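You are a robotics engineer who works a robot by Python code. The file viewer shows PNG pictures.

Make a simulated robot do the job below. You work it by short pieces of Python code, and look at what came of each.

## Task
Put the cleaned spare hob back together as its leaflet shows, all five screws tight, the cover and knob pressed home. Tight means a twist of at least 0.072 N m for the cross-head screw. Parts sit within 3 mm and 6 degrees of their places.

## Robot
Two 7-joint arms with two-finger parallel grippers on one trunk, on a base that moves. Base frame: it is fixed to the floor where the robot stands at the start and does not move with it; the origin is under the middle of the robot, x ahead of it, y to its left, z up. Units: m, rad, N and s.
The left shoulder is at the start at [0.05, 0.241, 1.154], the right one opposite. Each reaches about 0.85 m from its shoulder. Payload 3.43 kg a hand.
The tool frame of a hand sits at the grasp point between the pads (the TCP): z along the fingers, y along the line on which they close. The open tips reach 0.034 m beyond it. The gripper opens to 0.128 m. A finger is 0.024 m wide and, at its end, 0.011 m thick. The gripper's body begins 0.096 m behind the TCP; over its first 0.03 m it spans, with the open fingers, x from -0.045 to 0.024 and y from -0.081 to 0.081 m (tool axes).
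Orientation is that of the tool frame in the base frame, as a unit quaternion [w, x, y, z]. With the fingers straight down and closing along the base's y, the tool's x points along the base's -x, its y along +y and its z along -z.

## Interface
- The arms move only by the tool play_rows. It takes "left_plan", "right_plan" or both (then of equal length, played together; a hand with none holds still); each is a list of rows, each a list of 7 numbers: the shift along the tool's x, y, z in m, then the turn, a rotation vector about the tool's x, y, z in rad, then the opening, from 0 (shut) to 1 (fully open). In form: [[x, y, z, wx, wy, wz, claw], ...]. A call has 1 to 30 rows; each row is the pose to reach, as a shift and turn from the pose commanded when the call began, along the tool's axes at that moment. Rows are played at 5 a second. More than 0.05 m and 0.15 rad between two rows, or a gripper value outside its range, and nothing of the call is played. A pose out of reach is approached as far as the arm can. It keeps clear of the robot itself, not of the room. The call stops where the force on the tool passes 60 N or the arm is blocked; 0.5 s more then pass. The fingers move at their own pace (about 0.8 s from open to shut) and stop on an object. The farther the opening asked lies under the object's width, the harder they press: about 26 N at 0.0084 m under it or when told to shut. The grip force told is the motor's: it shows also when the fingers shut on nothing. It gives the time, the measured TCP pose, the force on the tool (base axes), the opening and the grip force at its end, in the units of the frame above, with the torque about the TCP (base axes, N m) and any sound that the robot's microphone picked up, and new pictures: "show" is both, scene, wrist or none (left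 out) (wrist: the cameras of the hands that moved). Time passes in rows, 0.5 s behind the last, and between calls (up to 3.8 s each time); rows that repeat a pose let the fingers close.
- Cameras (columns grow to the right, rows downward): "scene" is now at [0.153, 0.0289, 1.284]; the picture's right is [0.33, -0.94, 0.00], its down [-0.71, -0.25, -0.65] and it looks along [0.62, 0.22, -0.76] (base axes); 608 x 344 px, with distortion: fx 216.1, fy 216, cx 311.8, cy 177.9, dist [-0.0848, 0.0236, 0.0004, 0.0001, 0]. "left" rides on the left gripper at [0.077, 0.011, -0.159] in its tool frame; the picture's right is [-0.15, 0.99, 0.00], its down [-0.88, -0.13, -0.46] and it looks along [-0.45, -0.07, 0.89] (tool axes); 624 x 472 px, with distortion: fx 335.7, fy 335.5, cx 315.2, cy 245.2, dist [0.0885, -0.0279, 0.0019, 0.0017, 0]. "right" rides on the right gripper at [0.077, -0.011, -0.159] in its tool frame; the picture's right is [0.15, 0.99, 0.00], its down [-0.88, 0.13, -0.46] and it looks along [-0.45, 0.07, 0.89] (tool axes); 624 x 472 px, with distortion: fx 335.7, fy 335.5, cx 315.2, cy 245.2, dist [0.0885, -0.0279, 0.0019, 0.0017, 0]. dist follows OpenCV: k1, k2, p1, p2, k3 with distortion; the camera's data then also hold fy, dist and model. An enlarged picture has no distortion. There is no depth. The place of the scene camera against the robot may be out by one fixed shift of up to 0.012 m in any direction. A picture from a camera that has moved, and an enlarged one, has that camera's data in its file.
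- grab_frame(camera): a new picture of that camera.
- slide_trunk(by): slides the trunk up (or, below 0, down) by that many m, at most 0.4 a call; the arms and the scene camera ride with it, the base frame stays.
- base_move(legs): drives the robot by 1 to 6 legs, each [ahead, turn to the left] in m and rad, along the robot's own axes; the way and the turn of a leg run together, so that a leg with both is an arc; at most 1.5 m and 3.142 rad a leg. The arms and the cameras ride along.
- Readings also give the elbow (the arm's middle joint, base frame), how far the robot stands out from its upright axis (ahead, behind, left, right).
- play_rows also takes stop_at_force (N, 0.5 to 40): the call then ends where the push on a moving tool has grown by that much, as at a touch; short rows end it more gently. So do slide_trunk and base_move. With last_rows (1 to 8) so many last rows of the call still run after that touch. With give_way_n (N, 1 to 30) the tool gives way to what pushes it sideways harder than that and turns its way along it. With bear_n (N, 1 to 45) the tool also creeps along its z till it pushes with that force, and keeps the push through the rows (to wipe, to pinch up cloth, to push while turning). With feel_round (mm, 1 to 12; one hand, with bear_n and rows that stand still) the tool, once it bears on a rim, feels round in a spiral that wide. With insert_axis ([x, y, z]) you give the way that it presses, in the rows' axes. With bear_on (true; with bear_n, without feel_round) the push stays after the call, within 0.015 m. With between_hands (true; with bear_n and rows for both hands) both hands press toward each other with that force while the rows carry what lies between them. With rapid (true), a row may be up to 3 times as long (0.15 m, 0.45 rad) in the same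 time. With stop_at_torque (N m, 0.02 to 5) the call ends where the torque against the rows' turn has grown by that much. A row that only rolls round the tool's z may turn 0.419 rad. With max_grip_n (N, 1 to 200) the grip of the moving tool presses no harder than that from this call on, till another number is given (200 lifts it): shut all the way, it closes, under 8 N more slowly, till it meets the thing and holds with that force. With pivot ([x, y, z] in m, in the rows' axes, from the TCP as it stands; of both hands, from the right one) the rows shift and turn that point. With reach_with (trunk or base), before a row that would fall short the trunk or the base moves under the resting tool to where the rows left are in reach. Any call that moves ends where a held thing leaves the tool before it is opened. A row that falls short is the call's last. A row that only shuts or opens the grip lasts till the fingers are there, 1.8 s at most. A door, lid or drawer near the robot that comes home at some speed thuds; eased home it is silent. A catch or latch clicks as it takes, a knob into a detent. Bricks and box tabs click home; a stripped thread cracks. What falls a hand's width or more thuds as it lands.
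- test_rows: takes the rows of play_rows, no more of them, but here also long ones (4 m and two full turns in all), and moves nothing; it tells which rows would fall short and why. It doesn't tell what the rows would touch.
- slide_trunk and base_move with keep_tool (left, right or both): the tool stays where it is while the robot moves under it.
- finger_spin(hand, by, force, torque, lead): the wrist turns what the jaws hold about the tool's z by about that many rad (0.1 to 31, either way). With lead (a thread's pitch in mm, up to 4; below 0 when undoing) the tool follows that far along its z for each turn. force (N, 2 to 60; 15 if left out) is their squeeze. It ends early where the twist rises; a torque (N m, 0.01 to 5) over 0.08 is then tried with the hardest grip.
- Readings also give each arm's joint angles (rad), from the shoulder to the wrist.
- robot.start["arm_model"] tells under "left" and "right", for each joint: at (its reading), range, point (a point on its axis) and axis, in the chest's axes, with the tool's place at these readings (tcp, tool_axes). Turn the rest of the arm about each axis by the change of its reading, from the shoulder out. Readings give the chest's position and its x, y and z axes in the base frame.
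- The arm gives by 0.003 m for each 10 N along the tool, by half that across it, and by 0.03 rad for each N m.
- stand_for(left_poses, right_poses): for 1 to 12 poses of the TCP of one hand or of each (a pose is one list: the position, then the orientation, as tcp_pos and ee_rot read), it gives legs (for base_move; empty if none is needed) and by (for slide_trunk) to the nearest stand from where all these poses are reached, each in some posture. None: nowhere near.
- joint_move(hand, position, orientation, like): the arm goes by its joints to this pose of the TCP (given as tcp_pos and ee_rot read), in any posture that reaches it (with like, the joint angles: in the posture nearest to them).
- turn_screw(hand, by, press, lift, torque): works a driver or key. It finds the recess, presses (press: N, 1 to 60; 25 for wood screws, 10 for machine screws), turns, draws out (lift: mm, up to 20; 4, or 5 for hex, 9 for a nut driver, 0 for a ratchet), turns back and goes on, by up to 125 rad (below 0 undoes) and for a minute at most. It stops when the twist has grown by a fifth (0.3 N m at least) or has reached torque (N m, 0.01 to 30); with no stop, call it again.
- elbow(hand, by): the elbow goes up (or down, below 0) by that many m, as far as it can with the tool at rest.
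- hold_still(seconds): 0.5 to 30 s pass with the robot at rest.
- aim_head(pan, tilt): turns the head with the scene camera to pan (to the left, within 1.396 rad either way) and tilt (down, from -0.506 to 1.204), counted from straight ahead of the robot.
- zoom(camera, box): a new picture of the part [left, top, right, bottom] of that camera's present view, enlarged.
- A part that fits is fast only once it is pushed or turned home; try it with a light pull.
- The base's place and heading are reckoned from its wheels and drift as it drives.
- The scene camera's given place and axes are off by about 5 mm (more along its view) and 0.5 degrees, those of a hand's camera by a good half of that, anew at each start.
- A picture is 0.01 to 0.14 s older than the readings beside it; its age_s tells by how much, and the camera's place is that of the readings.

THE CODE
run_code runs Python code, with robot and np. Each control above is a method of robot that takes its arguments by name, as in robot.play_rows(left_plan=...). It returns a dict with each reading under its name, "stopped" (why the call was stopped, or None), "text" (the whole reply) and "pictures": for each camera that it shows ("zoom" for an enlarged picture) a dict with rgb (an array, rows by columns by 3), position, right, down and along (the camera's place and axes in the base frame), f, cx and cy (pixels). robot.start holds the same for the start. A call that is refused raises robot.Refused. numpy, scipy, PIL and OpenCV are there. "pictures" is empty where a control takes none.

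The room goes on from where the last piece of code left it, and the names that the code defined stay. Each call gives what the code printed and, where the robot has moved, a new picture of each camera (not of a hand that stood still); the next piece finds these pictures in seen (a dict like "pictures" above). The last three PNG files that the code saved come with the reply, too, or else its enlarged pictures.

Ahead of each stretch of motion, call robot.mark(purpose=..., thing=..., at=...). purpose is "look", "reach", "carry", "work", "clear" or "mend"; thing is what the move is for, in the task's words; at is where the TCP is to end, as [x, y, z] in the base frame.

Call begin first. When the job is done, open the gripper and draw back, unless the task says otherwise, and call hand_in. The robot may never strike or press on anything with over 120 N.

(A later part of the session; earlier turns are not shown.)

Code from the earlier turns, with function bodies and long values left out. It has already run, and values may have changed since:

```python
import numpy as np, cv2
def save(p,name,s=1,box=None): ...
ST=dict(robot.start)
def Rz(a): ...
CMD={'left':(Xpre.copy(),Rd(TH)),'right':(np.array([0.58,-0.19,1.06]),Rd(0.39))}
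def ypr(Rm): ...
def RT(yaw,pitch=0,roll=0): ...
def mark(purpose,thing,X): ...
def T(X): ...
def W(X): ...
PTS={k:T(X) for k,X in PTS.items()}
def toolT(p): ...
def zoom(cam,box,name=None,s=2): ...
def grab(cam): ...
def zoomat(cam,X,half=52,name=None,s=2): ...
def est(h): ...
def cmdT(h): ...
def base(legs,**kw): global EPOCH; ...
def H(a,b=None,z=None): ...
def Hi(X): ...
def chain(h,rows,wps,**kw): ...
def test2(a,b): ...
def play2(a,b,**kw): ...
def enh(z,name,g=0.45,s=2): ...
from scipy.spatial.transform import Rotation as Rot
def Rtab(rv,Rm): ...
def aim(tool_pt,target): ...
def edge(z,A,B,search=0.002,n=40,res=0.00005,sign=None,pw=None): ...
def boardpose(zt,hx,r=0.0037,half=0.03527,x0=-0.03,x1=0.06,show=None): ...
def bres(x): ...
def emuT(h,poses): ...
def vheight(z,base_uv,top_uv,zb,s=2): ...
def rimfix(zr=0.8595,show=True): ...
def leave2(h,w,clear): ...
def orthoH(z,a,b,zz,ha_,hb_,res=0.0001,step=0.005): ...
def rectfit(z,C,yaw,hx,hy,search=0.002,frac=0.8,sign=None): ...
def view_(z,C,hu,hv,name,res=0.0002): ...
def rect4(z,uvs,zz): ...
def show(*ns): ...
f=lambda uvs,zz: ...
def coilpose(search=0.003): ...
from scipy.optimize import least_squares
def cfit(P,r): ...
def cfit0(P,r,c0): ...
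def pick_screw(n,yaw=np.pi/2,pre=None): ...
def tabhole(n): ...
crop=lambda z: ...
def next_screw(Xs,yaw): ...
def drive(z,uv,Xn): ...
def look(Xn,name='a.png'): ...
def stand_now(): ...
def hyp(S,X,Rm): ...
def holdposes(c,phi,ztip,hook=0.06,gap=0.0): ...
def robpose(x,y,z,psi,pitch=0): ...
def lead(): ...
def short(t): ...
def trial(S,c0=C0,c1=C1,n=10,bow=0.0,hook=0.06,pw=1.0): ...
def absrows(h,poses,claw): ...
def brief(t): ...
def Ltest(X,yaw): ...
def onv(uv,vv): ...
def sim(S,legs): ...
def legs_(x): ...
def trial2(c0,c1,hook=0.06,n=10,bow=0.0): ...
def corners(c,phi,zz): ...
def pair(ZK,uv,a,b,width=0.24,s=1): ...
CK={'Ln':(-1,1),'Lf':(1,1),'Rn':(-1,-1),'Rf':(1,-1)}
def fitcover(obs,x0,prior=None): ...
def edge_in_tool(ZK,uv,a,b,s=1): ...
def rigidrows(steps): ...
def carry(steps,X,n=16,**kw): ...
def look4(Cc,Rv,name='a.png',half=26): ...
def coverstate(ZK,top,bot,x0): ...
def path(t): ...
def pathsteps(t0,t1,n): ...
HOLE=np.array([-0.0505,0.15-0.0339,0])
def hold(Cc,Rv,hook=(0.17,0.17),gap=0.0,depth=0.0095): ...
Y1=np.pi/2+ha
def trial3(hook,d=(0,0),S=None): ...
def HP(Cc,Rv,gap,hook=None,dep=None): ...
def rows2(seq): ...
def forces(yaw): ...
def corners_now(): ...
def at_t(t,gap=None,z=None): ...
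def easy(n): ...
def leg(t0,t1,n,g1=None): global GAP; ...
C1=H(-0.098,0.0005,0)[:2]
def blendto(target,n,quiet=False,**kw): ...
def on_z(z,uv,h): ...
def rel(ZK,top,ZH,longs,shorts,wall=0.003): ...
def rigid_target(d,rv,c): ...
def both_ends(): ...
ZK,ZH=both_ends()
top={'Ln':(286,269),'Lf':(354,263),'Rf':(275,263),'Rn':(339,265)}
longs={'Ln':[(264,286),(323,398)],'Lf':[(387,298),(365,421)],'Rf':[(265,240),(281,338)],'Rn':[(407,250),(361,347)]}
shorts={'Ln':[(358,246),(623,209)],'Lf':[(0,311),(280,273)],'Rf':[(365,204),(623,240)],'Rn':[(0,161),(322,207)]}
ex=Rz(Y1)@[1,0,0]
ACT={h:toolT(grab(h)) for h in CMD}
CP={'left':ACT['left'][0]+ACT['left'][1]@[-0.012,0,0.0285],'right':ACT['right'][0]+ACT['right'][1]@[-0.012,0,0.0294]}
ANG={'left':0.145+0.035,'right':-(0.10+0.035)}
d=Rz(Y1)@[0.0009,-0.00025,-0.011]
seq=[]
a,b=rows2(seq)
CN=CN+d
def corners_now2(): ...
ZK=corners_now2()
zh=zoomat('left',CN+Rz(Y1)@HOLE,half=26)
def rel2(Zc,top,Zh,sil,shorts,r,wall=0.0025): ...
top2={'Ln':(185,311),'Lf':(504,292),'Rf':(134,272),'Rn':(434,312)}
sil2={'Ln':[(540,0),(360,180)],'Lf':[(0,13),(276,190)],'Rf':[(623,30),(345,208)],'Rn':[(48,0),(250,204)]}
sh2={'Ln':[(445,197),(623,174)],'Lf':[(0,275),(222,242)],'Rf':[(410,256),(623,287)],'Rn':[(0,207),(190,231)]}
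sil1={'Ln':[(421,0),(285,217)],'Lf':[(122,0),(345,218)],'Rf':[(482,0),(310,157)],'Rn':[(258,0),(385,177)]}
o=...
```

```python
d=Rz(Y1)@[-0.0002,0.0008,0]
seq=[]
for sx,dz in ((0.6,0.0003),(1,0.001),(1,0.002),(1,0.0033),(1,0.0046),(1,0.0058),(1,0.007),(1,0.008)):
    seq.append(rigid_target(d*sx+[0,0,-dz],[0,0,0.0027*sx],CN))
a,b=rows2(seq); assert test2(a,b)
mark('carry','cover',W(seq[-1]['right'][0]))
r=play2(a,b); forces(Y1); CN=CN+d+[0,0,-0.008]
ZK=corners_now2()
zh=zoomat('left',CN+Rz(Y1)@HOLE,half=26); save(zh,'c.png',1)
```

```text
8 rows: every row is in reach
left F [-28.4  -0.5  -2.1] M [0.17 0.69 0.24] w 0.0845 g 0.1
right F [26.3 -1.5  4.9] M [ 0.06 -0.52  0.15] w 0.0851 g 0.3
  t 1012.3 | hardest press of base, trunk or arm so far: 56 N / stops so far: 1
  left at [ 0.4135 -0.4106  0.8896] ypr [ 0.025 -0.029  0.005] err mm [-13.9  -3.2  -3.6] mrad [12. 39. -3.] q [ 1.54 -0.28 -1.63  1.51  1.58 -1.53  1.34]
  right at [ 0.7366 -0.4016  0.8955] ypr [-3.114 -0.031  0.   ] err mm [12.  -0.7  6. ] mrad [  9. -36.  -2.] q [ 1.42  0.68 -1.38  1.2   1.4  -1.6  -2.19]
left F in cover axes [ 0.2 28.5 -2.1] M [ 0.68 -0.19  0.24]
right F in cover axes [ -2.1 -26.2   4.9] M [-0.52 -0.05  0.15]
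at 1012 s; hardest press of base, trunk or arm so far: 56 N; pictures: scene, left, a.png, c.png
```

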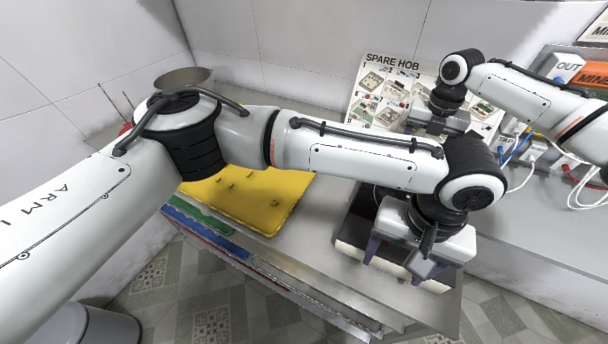

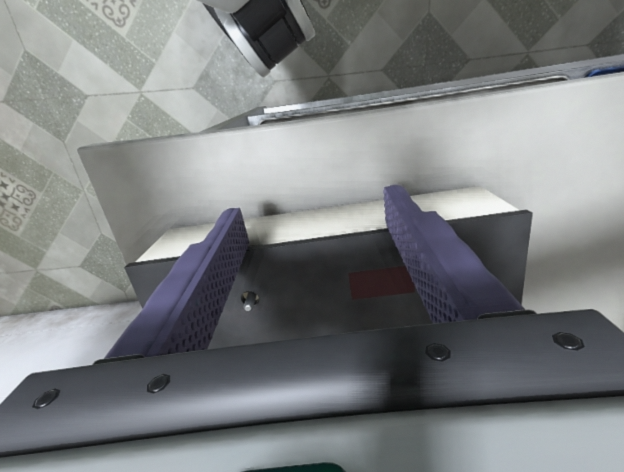

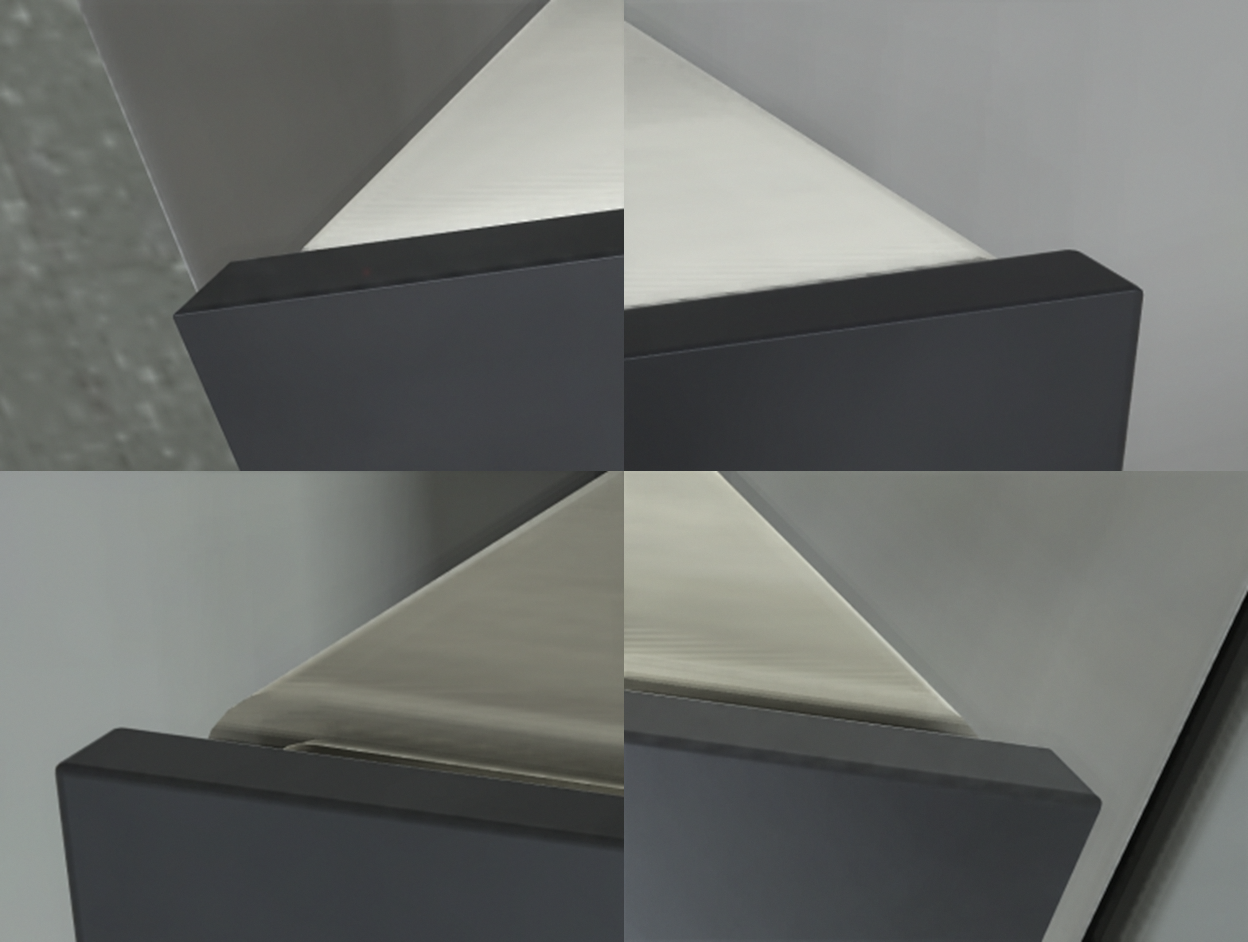

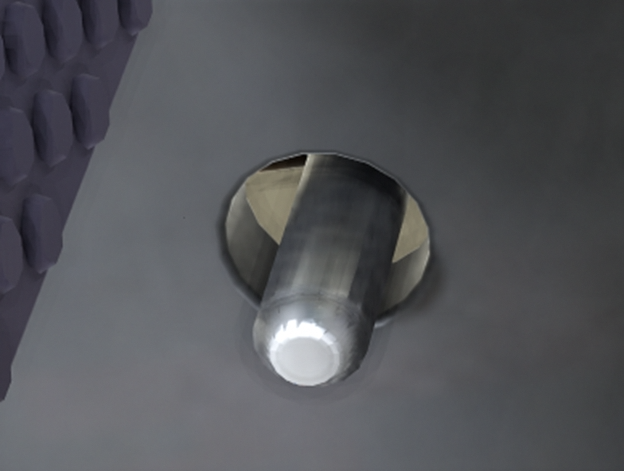

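```python
top2={'Ln':(173,317),'Lf':(519,290),'Rf':(56,297),'Rn':(478,331)}
sil2={'Ln':[(550,0),(310,240)],'Lf':[(0,22),(360,252)],'Rf':[(608,0),(265,217)],'Rn':[(94,0),(335,243)]}
sh2={'Ln':[],'Lf':[],'Rf':[(305,270),(623,312)],'Rn':[]}
o=rel2(ZK,top2,ZK,sil2,sh2,0.0052)
for h,ks in (('left',('Ln','Lf')),('right',('Rn','Rf'))):
    print(h,edge_in_tool(ZK,top2,*ks))
    p,Rm=toolT(ZK[ks[0]])
    for y in (-0.048,0.048):
        tip=p+Rm@[-0.012,y,0.034]; print('   tip',(Rz(-Y1)@(tip-np.r_[C1,0])*1000).round(1))
z1=zoom('right',[205,190,305,265]); z2=zoom('right',[330,200,430,275])
save(np.hstack([enh(z1['rgb']),enh(z2['rgb'])]) if False else np.hstack([z1['rgb'],z2['rgb']]),'b.png')
z3=zoom('scene',[320,150,470,235],'c.png',2)
```

```text
L cover end [ -0.53 148.44] z 0.8675 | rim [ -1.14 148.29 860.  ] | cover minus rim (x,y,air, yaw) [ 0.61  0.16  1.51 -2.74]
R cover end [   0.16 -152.48] z 0.8718 | rim [  -0.42 -152.61  859.78] | cover minus rim (x,y,air, yaw) [0.58 0.13 5.99 3.74]
left [[-12.08, -118.69, 22.57], [-12.07, 121.31, 22.57]]
   tip [-50.2 148.9 855.9]
   tip [ 45.8 148.8 856.4]
right [[-11.93, 119.18, 23.76], [-12.13, -120.82, 23.76]]
   tip [  47.3 -152.7  861.5]
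   tip [ -48.7 -153.   861.5]
at 1012 s; hardest press of base, trunk or arm so far: 56 N; pictures: b.png, c.png
```

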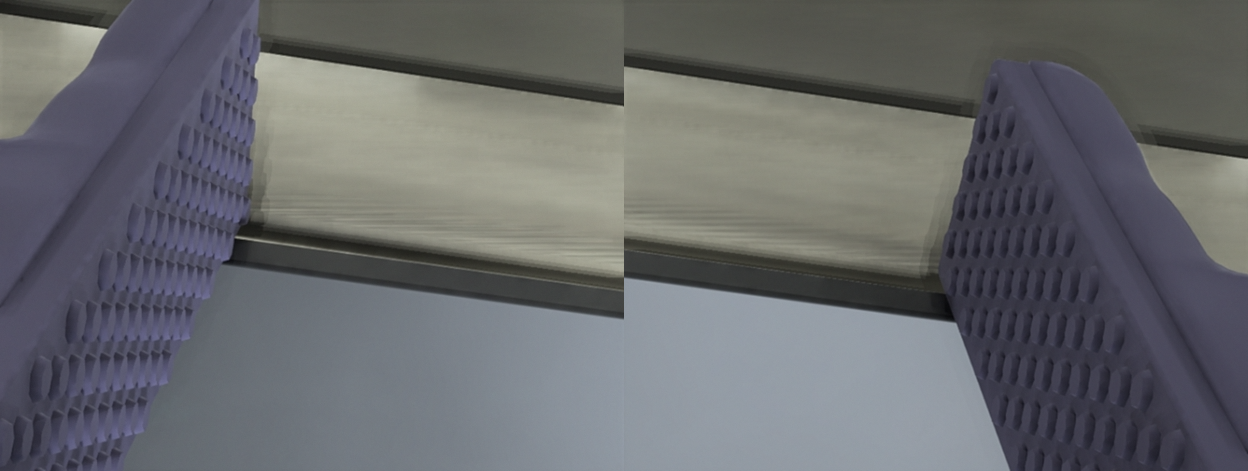

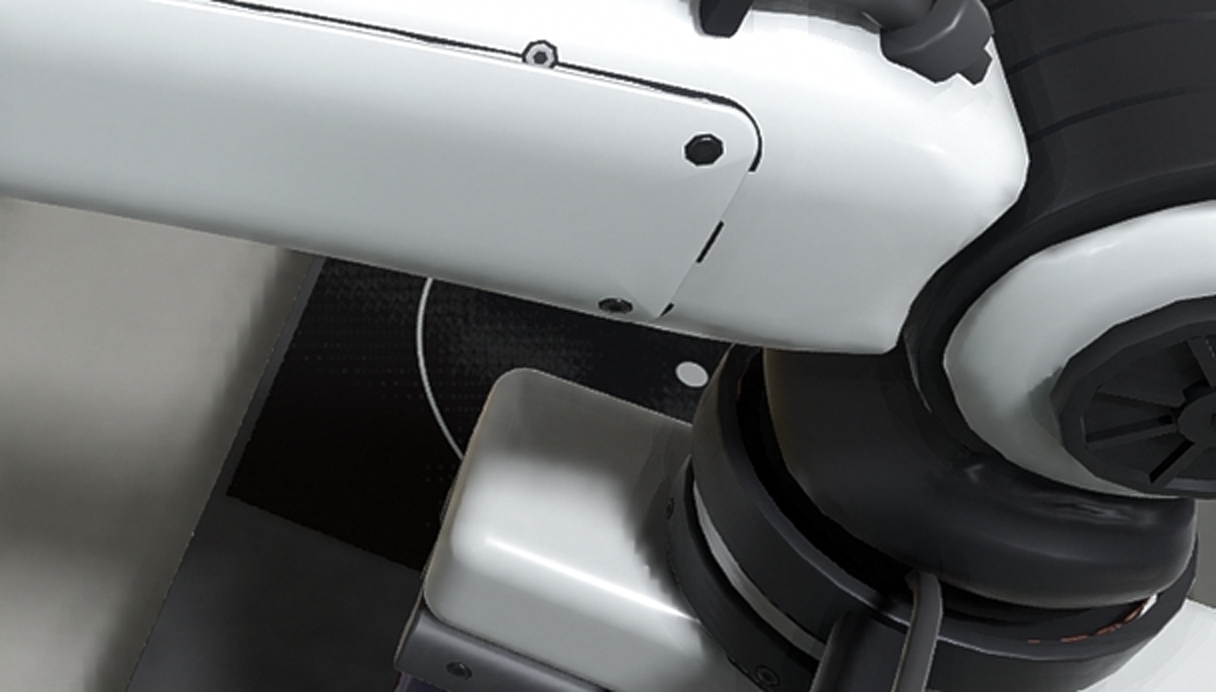

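```python
pa,Ra=toolT(grab('right')); c=pa+Ra@[-0.012,0,0.0238]
seq=[]
for sr,dzr,dzl in ((0.15,0.002,0),(0.4,0.004,0),(0.7,0.004,0),(1,0.003,-0.0005),(1,0.0015,-0.001),(1,0,-0.0015),(1,-0.001,-0.002)):
    rv=ex*(-0.085)*sr; Q=Rot.from_rotvec(rv).as_matrix(); dx=Rz(Y1)@[-0.0005*sr,0,0]
    seq.append({'right':(cmdT('right')+(Q@(pa-c)+c-pa)+[0,0,dzr]+dx,Rtab(rv,CMD['right'][1])),'left':(cmdT('left')+[0,0,dzl]+dx,CMD['left'][1])})
a,b=rows2(seq); assert test2(a,b)
mark('carry','cover',W(seq[-1]['right'][0]))
r=play2(a,b); forces(Y1)
ZK=corners_now2()
```

```text
7 rows: every row is in reach
left F [-29.5   0.9   1.3] M [0.48 0.71 0.29] w 0.0849 g 1.1
right F [26.2  1.7  0.6] M [-0.27 -0.63  0.05] w 0.0851 g 0.2
  t 1013.9 | heard: snap / hardest press of base, trunk or arm so far: 56 N / stops so far: 1
  left at [ 0.4138 -0.4107  0.8889] ypr [ 0.025 -0.031 -0.002] err mm [-13.5  -2.7  -2.3] mrad [ 5. 41. -3.] q [ 1.54 -0.28 -1.63  1.51  1.58 -1.52  1.34]
  right at [ 0.7334 -0.4015  0.8912] ypr [-3.113 -0.115  0.006] err mm [10.9 -0.1  1.8] mrad [  4. -36.  -2.] q [ 1.41  0.72 -1.39  1.32  1.33 -1.56 -2.11]
left F in cover axes [ 1.6 29.4  1.3] M [ 0.7  -0.49  0.29]
right F in cover axes [  1.1 -26.2   0.6] M [-0.62  0.28  0.05]
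at 1014 s; hardest press of base, trunk or arm so far: 56 N; pictures: scene, right, a.png
```

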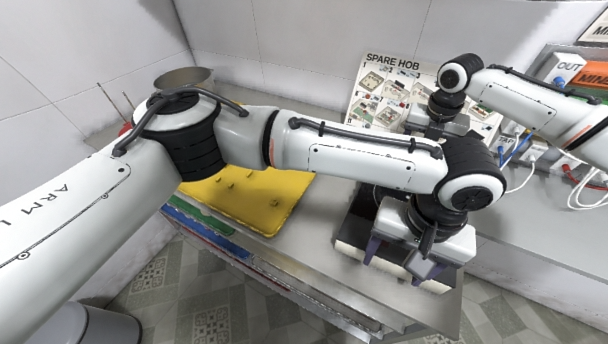

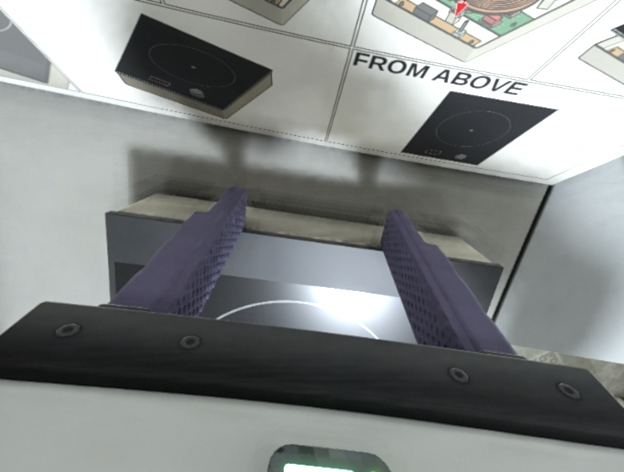

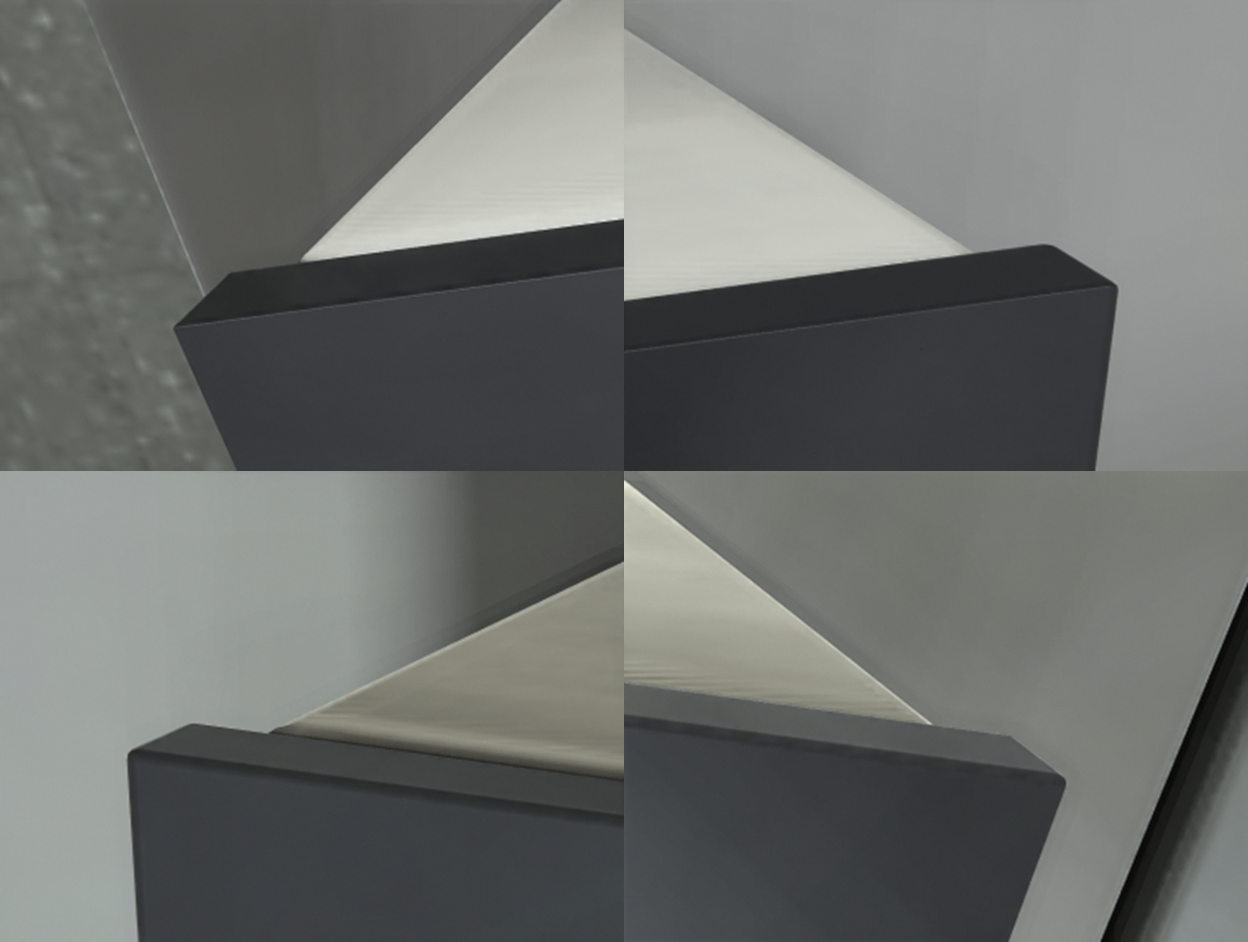

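```python
top2={'Ln':(174,328),'Lf':(494,286),'Rf':(127,286),'Rn':(442,310)}
sil2={'Ln':[(562,0),(310,251)],'Lf':[(0,29),(335,245)],'Rf':[(623,90),(290,253)],'Rn':[(0,9),(300,246)]}
sh2={k:[] for k in CK}
o=rel2(ZK,top2,ZK,sil2,sh2,0.0052)
for h,ks in (('left',('Ln','Lf')),('right',('Rn','Rf'))): print(h,edge_in_tool(ZK,top2,*ks))
obs=[(ZK[k],top2[k],(CK[k][0]*0.12,CK[k][1]*0.15,0)) for k in CK]; Cc,Rv=fitcover(obs,[*C1,0.867,Y1])
zh=zoomat('left',CN+Rz(Y1)@HOLE,half=26); save(zh,'c.png',1)
```

```text
L cover end [ -1.28 147.93] z 0.8666 | rim [ -1.13 147.84 860.  ] | cover minus rim (x,y,air, yaw) [-0.15  0.09  0.63  1.75]
R cover end [  -0.78 -150.63] z 0.8665 | rim [  -1.13 -150.63  860.  ] | cover minus rim (x,y,air, yaw) [0.35 0.   0.5  2.59]
left [[-12.15, -118.6, 22.55], [-11.99, 121.4, 22.55]]
right [[-11.99, 119.16, 23.67], [-12.1, -120.84, 23.67]]
  cover [ 0.5747 -0.4057  0.8671] tilt/turn mrad [2.  0.7 1.9] res [0.71 0.52 0.57 0.6 ]
at 1014 s; hardest press of base, trunk or arm so far: 56 N; pictures: c.png
```

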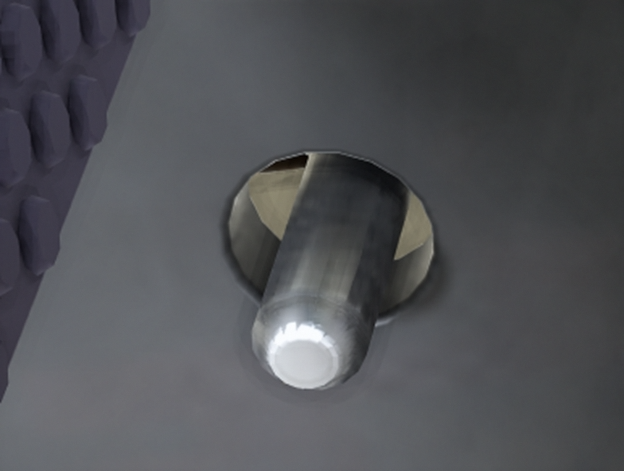

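```python
def dzrows(dzs): return rows2([{h:(cmdT(h)+[0,0,dz],CMD[h][1]) for h in CMD} for dz in dzs])
mark('work','cover',CMD['right'][0]+[0,0,-0.005])
a,b=dzrows([-0.002,-0.004,-0.005]); r=play2(a,b); forces(Y1)
mark('work','cover',CMD['right'][0]+[0,0,0.0105])
a,b=dzrows([0.003,0.006,0.0085,0.0105]); r=play2(a,b); forces(Y1)
ZK=corners_now2()
zh=zoomat('left',CN+Rz(Y1)@HOLE,half=26); save(zh,'c.png',1)
```

```text
left F [-26.3   4.3  13.7] M [0.08 0.51 0.11] w 0.0849 g 0.6
right F [27.5 -1.5  6.6] M [-0.08 -0.63  0.15] w 0.0851 g 0.6
  t 1014.7 | hardest press of base, trunk or arm so far: 56 N / stops so far: 1
  left at [ 0.4136 -0.4093  0.8898] ypr [ 0.024 -0.024 -0.001] err mm [-13.8  -1.3   3.6] mrad [ 6. 34. -4.] q [ 1.54 -0.28 -1.64  1.52  1.57 -1.52  1.34]
  right at [ 0.7333 -0.401   0.8915] ypr [-3.113 -0.122  0.006] err mm [10.8  0.4  7.1] mrad [  4. -42.  -1.] q [ 1.42  0.73 -1.41  1.32  1.34 -1.54 -2.1 ]
left F in cover axes [ 4.9 26.2 13.7] M [ 0.51 -0.1   0.11]
right F in cover axes [ -2.1 -27.4   6.6] M [-0.63  0.1   0.15]
left F [-27.9   0.   -7.6] M [-0.04  0.73  0.07] w 0.0849 g 0.2
right F [27.7  0.2 -8.2] M [ 0.05 -0.75  0.05] w 0.0851 g 0.5
  t 1016.0 | hardest press of base, trunk or arm so far: 56 N / stops so far: 1
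  left at [ 0.4136 -0.4117  0.8904] ypr [ 0.021 -0.036 -0.003] err mm [-13.7  -3.7  -6.3] mrad [ 4. 45. -6.] q [ 1.54 -0.28 -1.63  1.51  1.58 -1.52  1.33]
  right at [ 0.7343 -0.4036  0.891 ] ypr [-3.118 -0.117  0.007] err mm [11.8 -2.2 -4. ] mrad [  3. -37.  -6.] q [ 1.42  0.73 -1.41  1.33  1.34 -1.55 -2.1 ]
left F in cover axes [ 0.7 27.9 -7.6] M [0.73 0.02 0.07]
right F in cover axes [ -0.5 -27.7  -8.2] M [-0.76 -0.03  0.05]
at 1016 s; hardest press of base, trunk or arm so far: 56 N; pictures: scene, a.png, c.png
```

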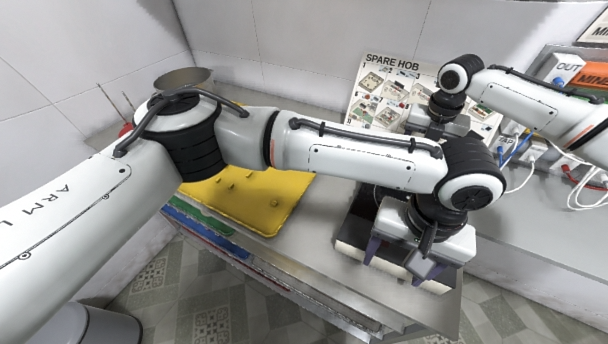

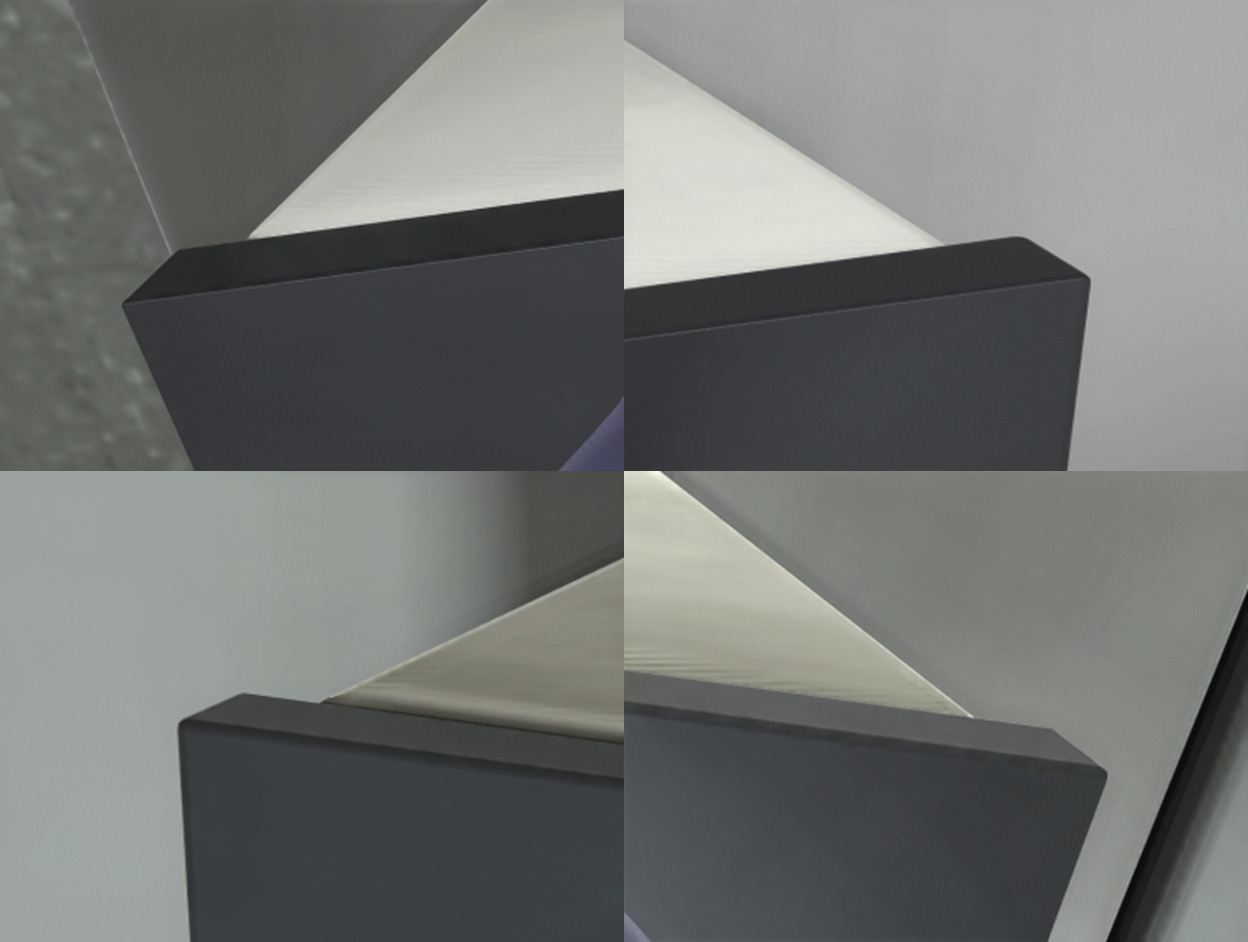

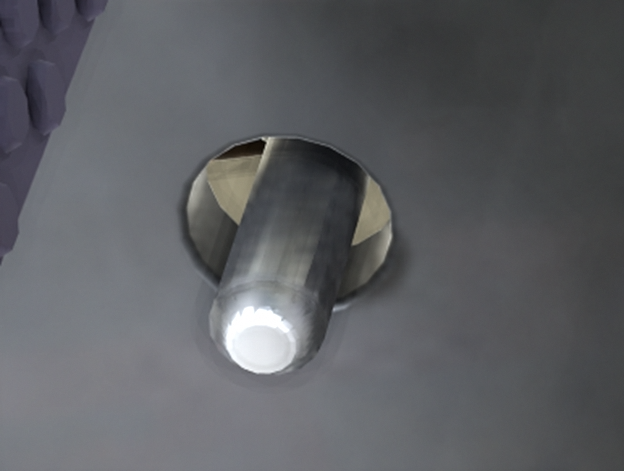

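```python
for n in ['hyp','robpose','sim','stand_now','short','brief','leave2','chain','pulltest','aim','solve','nudge_grip','O','circ','fk']: 
    try: show(n)
    except Exception as e: print(n,e)
print(stand_now()); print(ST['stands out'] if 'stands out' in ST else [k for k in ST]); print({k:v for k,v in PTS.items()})
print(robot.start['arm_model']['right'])
```

```text
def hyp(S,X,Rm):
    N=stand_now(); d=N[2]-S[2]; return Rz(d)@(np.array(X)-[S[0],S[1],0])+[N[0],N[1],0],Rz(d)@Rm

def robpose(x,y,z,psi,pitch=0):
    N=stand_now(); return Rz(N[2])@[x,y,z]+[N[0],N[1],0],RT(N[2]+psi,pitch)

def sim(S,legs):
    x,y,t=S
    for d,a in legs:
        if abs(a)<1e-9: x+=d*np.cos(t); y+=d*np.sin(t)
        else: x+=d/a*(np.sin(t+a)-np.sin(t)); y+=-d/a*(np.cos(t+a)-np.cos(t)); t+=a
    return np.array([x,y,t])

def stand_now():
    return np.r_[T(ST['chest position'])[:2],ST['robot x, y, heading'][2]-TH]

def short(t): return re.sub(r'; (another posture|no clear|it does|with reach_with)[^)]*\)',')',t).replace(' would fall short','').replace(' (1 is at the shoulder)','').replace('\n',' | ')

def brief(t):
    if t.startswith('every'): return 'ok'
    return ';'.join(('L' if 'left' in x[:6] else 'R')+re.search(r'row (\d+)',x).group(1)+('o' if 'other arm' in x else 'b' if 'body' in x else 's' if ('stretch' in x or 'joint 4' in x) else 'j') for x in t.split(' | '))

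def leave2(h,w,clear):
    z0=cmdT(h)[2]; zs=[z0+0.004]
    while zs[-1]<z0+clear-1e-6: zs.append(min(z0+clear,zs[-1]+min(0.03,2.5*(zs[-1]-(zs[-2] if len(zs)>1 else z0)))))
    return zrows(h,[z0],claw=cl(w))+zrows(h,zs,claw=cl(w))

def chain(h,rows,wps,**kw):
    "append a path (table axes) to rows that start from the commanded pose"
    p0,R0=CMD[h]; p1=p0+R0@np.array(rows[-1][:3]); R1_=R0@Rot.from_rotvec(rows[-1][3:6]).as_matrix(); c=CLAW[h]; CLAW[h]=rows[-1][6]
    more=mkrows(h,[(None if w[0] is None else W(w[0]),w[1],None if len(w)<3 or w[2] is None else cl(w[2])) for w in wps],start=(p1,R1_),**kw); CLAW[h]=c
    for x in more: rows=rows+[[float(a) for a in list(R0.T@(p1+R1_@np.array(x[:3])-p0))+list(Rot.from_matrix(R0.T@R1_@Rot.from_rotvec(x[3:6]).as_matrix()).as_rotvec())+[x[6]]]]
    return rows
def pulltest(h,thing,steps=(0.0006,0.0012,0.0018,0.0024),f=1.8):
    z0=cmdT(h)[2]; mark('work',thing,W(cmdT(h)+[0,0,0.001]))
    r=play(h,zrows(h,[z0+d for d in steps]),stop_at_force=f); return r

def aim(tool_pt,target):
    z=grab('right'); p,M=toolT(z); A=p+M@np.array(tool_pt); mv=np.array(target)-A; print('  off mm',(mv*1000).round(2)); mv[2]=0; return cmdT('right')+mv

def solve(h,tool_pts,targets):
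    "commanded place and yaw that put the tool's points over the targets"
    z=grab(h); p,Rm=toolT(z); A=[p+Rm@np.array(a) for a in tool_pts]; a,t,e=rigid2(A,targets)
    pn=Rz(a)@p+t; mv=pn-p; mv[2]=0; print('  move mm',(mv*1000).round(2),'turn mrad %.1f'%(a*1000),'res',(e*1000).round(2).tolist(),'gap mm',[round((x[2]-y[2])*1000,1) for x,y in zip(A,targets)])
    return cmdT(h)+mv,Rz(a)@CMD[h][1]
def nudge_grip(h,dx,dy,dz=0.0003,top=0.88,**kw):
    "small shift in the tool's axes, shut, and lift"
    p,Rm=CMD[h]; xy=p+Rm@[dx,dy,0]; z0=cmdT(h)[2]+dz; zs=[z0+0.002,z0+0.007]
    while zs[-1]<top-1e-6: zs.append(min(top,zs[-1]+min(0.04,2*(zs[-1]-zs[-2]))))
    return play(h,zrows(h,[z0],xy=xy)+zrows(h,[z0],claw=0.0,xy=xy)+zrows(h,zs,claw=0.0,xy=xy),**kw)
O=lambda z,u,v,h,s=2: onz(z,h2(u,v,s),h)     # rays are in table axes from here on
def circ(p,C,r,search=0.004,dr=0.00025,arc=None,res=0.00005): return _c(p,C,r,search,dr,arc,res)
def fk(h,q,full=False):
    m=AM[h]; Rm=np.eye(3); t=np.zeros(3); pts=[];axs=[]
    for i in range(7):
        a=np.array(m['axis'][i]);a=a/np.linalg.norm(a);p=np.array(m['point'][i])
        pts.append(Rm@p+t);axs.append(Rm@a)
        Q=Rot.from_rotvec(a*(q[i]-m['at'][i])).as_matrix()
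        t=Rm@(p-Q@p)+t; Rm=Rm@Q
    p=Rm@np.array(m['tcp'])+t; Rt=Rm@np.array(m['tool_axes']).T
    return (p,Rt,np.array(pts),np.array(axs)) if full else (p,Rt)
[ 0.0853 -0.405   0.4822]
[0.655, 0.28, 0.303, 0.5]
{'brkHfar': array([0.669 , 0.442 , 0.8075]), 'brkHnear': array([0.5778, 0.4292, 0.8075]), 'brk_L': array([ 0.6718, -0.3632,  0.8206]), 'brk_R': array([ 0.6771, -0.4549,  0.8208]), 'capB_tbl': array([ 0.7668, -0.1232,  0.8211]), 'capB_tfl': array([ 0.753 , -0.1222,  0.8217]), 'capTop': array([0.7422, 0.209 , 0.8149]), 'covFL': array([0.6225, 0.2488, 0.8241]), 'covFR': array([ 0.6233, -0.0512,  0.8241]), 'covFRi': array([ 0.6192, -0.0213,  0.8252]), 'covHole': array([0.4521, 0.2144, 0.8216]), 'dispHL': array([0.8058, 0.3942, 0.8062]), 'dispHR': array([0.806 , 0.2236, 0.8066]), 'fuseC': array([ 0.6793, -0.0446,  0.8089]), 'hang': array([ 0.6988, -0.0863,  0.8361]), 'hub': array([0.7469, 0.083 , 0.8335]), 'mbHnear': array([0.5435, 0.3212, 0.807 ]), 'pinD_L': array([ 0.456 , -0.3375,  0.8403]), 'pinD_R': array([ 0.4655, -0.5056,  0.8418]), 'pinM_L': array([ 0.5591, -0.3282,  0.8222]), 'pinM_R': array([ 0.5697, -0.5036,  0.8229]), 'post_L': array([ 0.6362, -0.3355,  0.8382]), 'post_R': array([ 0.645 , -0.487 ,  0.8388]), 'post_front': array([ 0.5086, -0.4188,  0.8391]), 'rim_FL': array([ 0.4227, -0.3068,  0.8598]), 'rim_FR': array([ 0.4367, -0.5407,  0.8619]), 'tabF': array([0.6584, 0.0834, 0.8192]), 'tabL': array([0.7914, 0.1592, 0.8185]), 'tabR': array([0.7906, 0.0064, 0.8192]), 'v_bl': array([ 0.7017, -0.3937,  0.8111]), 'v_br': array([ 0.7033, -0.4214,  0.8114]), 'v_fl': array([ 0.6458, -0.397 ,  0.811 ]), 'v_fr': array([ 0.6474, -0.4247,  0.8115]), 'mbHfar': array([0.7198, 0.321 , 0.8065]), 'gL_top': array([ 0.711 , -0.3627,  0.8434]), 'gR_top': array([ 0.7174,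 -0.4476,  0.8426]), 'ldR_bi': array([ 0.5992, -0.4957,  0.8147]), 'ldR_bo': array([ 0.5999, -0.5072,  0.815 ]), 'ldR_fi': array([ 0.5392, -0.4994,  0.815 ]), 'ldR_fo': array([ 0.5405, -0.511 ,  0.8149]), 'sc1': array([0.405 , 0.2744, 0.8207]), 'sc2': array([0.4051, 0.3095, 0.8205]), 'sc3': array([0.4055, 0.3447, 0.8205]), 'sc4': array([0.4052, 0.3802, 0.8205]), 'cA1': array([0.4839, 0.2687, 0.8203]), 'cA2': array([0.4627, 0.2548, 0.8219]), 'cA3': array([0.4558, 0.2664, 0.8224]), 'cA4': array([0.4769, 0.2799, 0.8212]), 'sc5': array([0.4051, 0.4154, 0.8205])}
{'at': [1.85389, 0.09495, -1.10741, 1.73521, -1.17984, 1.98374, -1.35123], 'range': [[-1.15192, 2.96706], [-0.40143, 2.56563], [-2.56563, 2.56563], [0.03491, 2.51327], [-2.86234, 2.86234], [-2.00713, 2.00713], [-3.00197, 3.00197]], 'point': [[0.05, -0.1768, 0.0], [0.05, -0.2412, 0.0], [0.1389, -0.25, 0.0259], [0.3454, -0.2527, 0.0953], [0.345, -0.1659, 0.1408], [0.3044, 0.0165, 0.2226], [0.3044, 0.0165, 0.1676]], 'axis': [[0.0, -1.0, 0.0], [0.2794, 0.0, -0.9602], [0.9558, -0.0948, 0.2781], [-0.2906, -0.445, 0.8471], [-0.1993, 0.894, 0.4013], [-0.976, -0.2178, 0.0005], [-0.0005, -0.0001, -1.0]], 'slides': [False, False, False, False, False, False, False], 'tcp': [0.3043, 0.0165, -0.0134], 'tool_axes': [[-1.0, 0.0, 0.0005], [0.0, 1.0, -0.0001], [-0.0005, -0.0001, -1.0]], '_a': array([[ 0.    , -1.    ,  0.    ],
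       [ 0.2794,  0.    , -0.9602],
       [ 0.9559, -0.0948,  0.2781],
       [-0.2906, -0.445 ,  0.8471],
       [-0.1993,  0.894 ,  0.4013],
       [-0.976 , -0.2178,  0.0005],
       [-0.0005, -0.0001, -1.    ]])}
at 1016 s; hardest press of base, trunk or arm so far: 56 N; pictures: none, as the robot has not moved
```

```python
A={h:est(h) for h in CMD}; ey=Rz(Y1)@[0,1,0]
U={h:(T(A[h][0]),A[h][1]) for h in CMD}
seq=[]
for s,o,dz in ((0.3,0,0),(0.65,0,0),(1,0.001,0),(1,0.005,0.001),(1,0.008,0.010),(1,0.009,0.028)):
    P={}
    for h,sg in (('left',1),('right',-1)):
        X=cmdT(h)+(U[h][0]-cmdT(h))*[s,s,min(1,2*s)]+sg*o*ey+[0,0,dz]
        P[h]=(X,CMD[h][1]@Rot.from_rotvec(Rot.from_matrix(CMD[h][1].T@U[h][1]).as_rotvec()*s).as_matrix())
    seq.append(P)
a,b=rows2(seq)
PL=robpose(0.34,0.17,1.03,0.0); PR=robpose(0.33,-0.48,1.03,0.3)
def tail(h,rows,wps,n): return chain(h,rows,wps,v=0.04,w=0.135,blend=0.025,n=n)
n=20
a=tail('left',a,[(seq[-1]['left'][0]+[0,0.005,0.04],None),(PL[0],PL[1])],n)
b=tail('right',b,[(seq[-1]['right'][0]+[-0.005,0,0.03],Rz(-0.15)@seq[-1]['right'][1]),(PR[0],PR[1],0.05)],n)
print(PL[0],PR[0],max(np.abs(np.diff([Rot.from_rotvec(x[3:6]).magnitude() for x in b]))))
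assert test2(a,b)
mark('clear','cover',W(PR[0]))
r=play2(a,b); print(ST['stands out'],T(ST['left_elbow']))
```

```text
[ 0.3077 -0.0967  1.03  ] [ 0.6003 -0.6772  1.03  ] 0.12547112396438376
26 rows: every row is in reach
left F [0.5 0.4 0. ] M [0.02 0.01 0.01] w 0.0844 g 0.1
right F [ 0.5 -0.6  0.5] M [ 0.01 -0.02  0.  ] w 0.05 g 0.0
  t 1021.8 | hardest press of base, trunk or arm so far: 56 N / stops so far: 1
  left at [ 0.3061 -0.0974  1.0302] ypr [0.482 0.001 0.   ] err mm [-1.6 -0.7  0.2] mrad [ 1. -1. -0.] q [ 1.71  0.82 -1.31  2.18  1.86 -1.81  1.41]
  right at [ 0.6002 -0.676   1.0285] ypr [0.781 0.007 0.007] err mm [-0.   1.3 -1.5] mrad [ 9. -0. -1.] q [ 1.46  1.61 -1.1   1.91  1.71 -1.9   0.03]
[0.384, 0.28, 0.519, 0.608] [0.116  0.1244 1.1903]
at 1022 s; hardest press of base, trunk or arm so far: 56 N; pictures: scene, right, left
```

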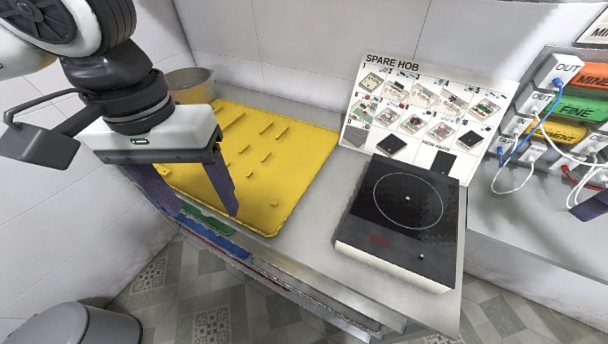

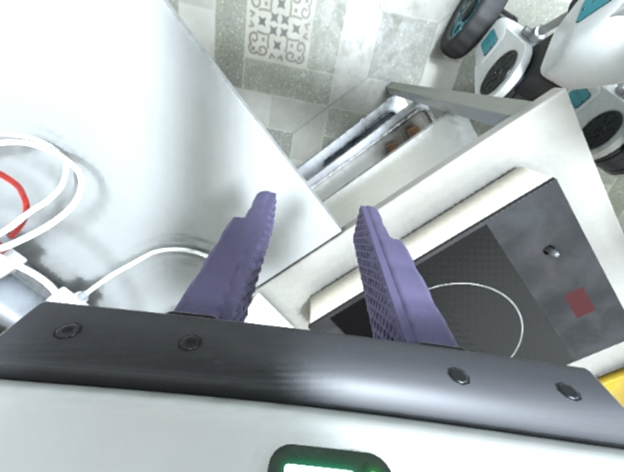

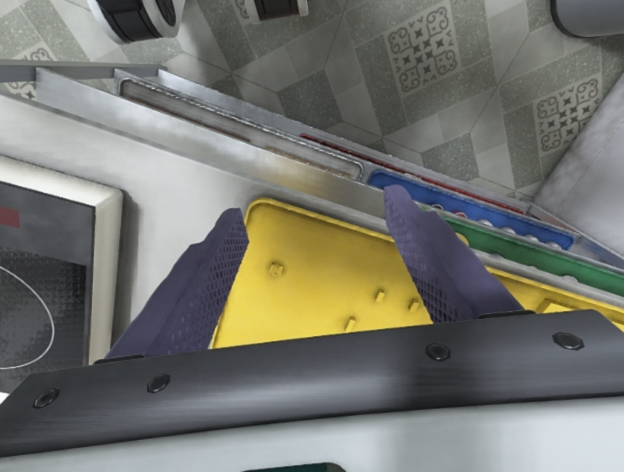

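```python
KN=np.array([0.7506,0.425,0.8195]); SH=H('shaft')
def tryR(S,poses): return brief(short(robot.test_rows(right_plan=absrows('right',[hyp(S,X,Rm) for X,Rm in poses],0.4))['text']))
for S in ([0.075,0.0,1.6],[0.075,0.03,1.6],[0.075,0.06,1.6],[0.075,0.06,1.35],[0.075,0.09,1.35]):
    print('knob',S,tryR(S,[(KN+[0,0,0.12],RT(1.9)),(KN+[0,0,0.02],RT(1.9)),(KN+[0.02,0.02,0.02],RT(1.9)),(KN+[-0.1,-0.1,0.2],RT(1.9))]))
for S in ([0.075,0.03,0.7],[0.075,0.03,0.6],[0.075,0.03,0.5],[0.075,0.06,0.55]):
    print('shaft',S,tryR(S,[(SH+[0,0,0.1],RT(S[2]+0.3)),(SH+[0,0,0.02],RT(S[2]+0.3)),(SH+[0,0,0.1],RT(S[2]+0.3)),(np.array([0.522,0.2435,0.93]),RT(np.pi/2)),(np.array([0.522,0.2435,0.84]),RT(np.pi/2)),(np.array([0.659,-0.085,0.93]),RT(3.07)),(np.array([0.659,-0.085,0.84]),RT(3.07))]))
z=zoom('scene',[335,115,495,205],'a.png',2)
z=zoom('right',[500,215,600,290],'b.png',1)
```

```text
knob [0.075, 0.0, 1.6] ok
knob [0.075, 0.03, 1.6] ok
knob [0.075, 0.06, 1.6] ok
knob [0.075, 0.06, 1.35] ok
knob [0.075, 0.09, 1.35] ok
shaft [0.075, 0.03, 0.7] R1j
shaft [0.075, 0.03, 0.6] ok
shaft [0.075, 0.03, 0.5] ok
shaft [0.075, 0.06, 0.55] ok
at 1022 s; hardest press of base, trunk or arm so far: 56 N; pictures: scene, a.png, b.png
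```

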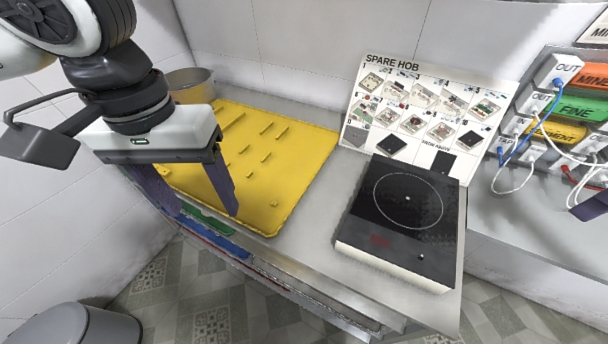

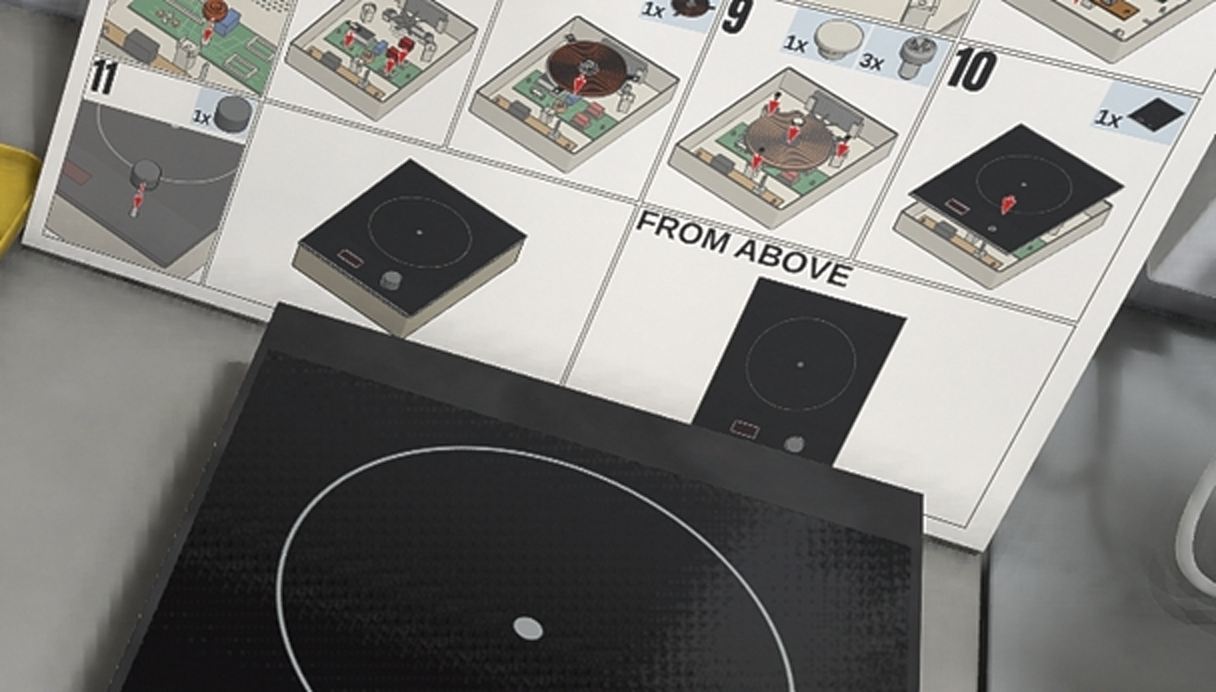

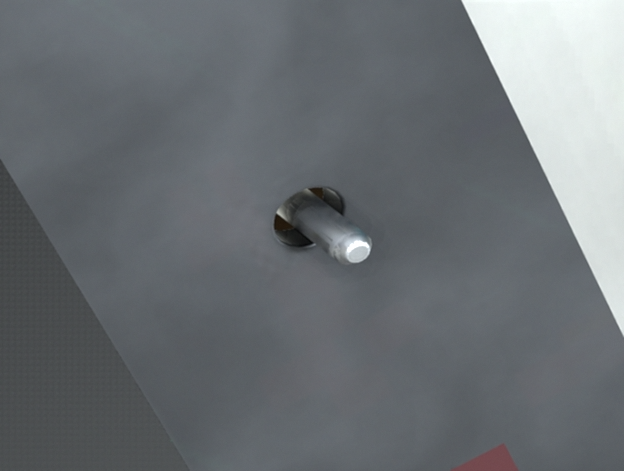

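```python
mark('reach','knob',W(KN+[0,0,0.023]))
r=base([[0,float(1.59-stand_now()[2])]])
z=zoom('scene',[0,0,304,172],'a.png',2)
```

```text
left F [0.4 0.4 0.7] M [0.02 0.   0.03] w 0.0844 g 0.1
right F [-0.4 -0.7  0.3] M [ 0.03 -0.01  0.02] w 0.05 g 0.0
  t 1025.0 | hardest press of base, trunk or arm so far: 56 N / stops so far: 1
stand [ 0.0849 -0.4036  0.    ] 1.6052042653139578 [0.253, -0.3391, 1.1538]
  right at [ 0.5516 -0.0577  1.0279] ypr [1.91  0.004 0.004] err mm [0. 0. 0.] mrad [3. 5. 0.] q [ 1.46  1.61 -1.1   1.91  1.7  -1.9   0.02]
at 1025 s; hardest press of base, trunk or arm so far: 56 N; pictures: scene, right, left, a.png
```

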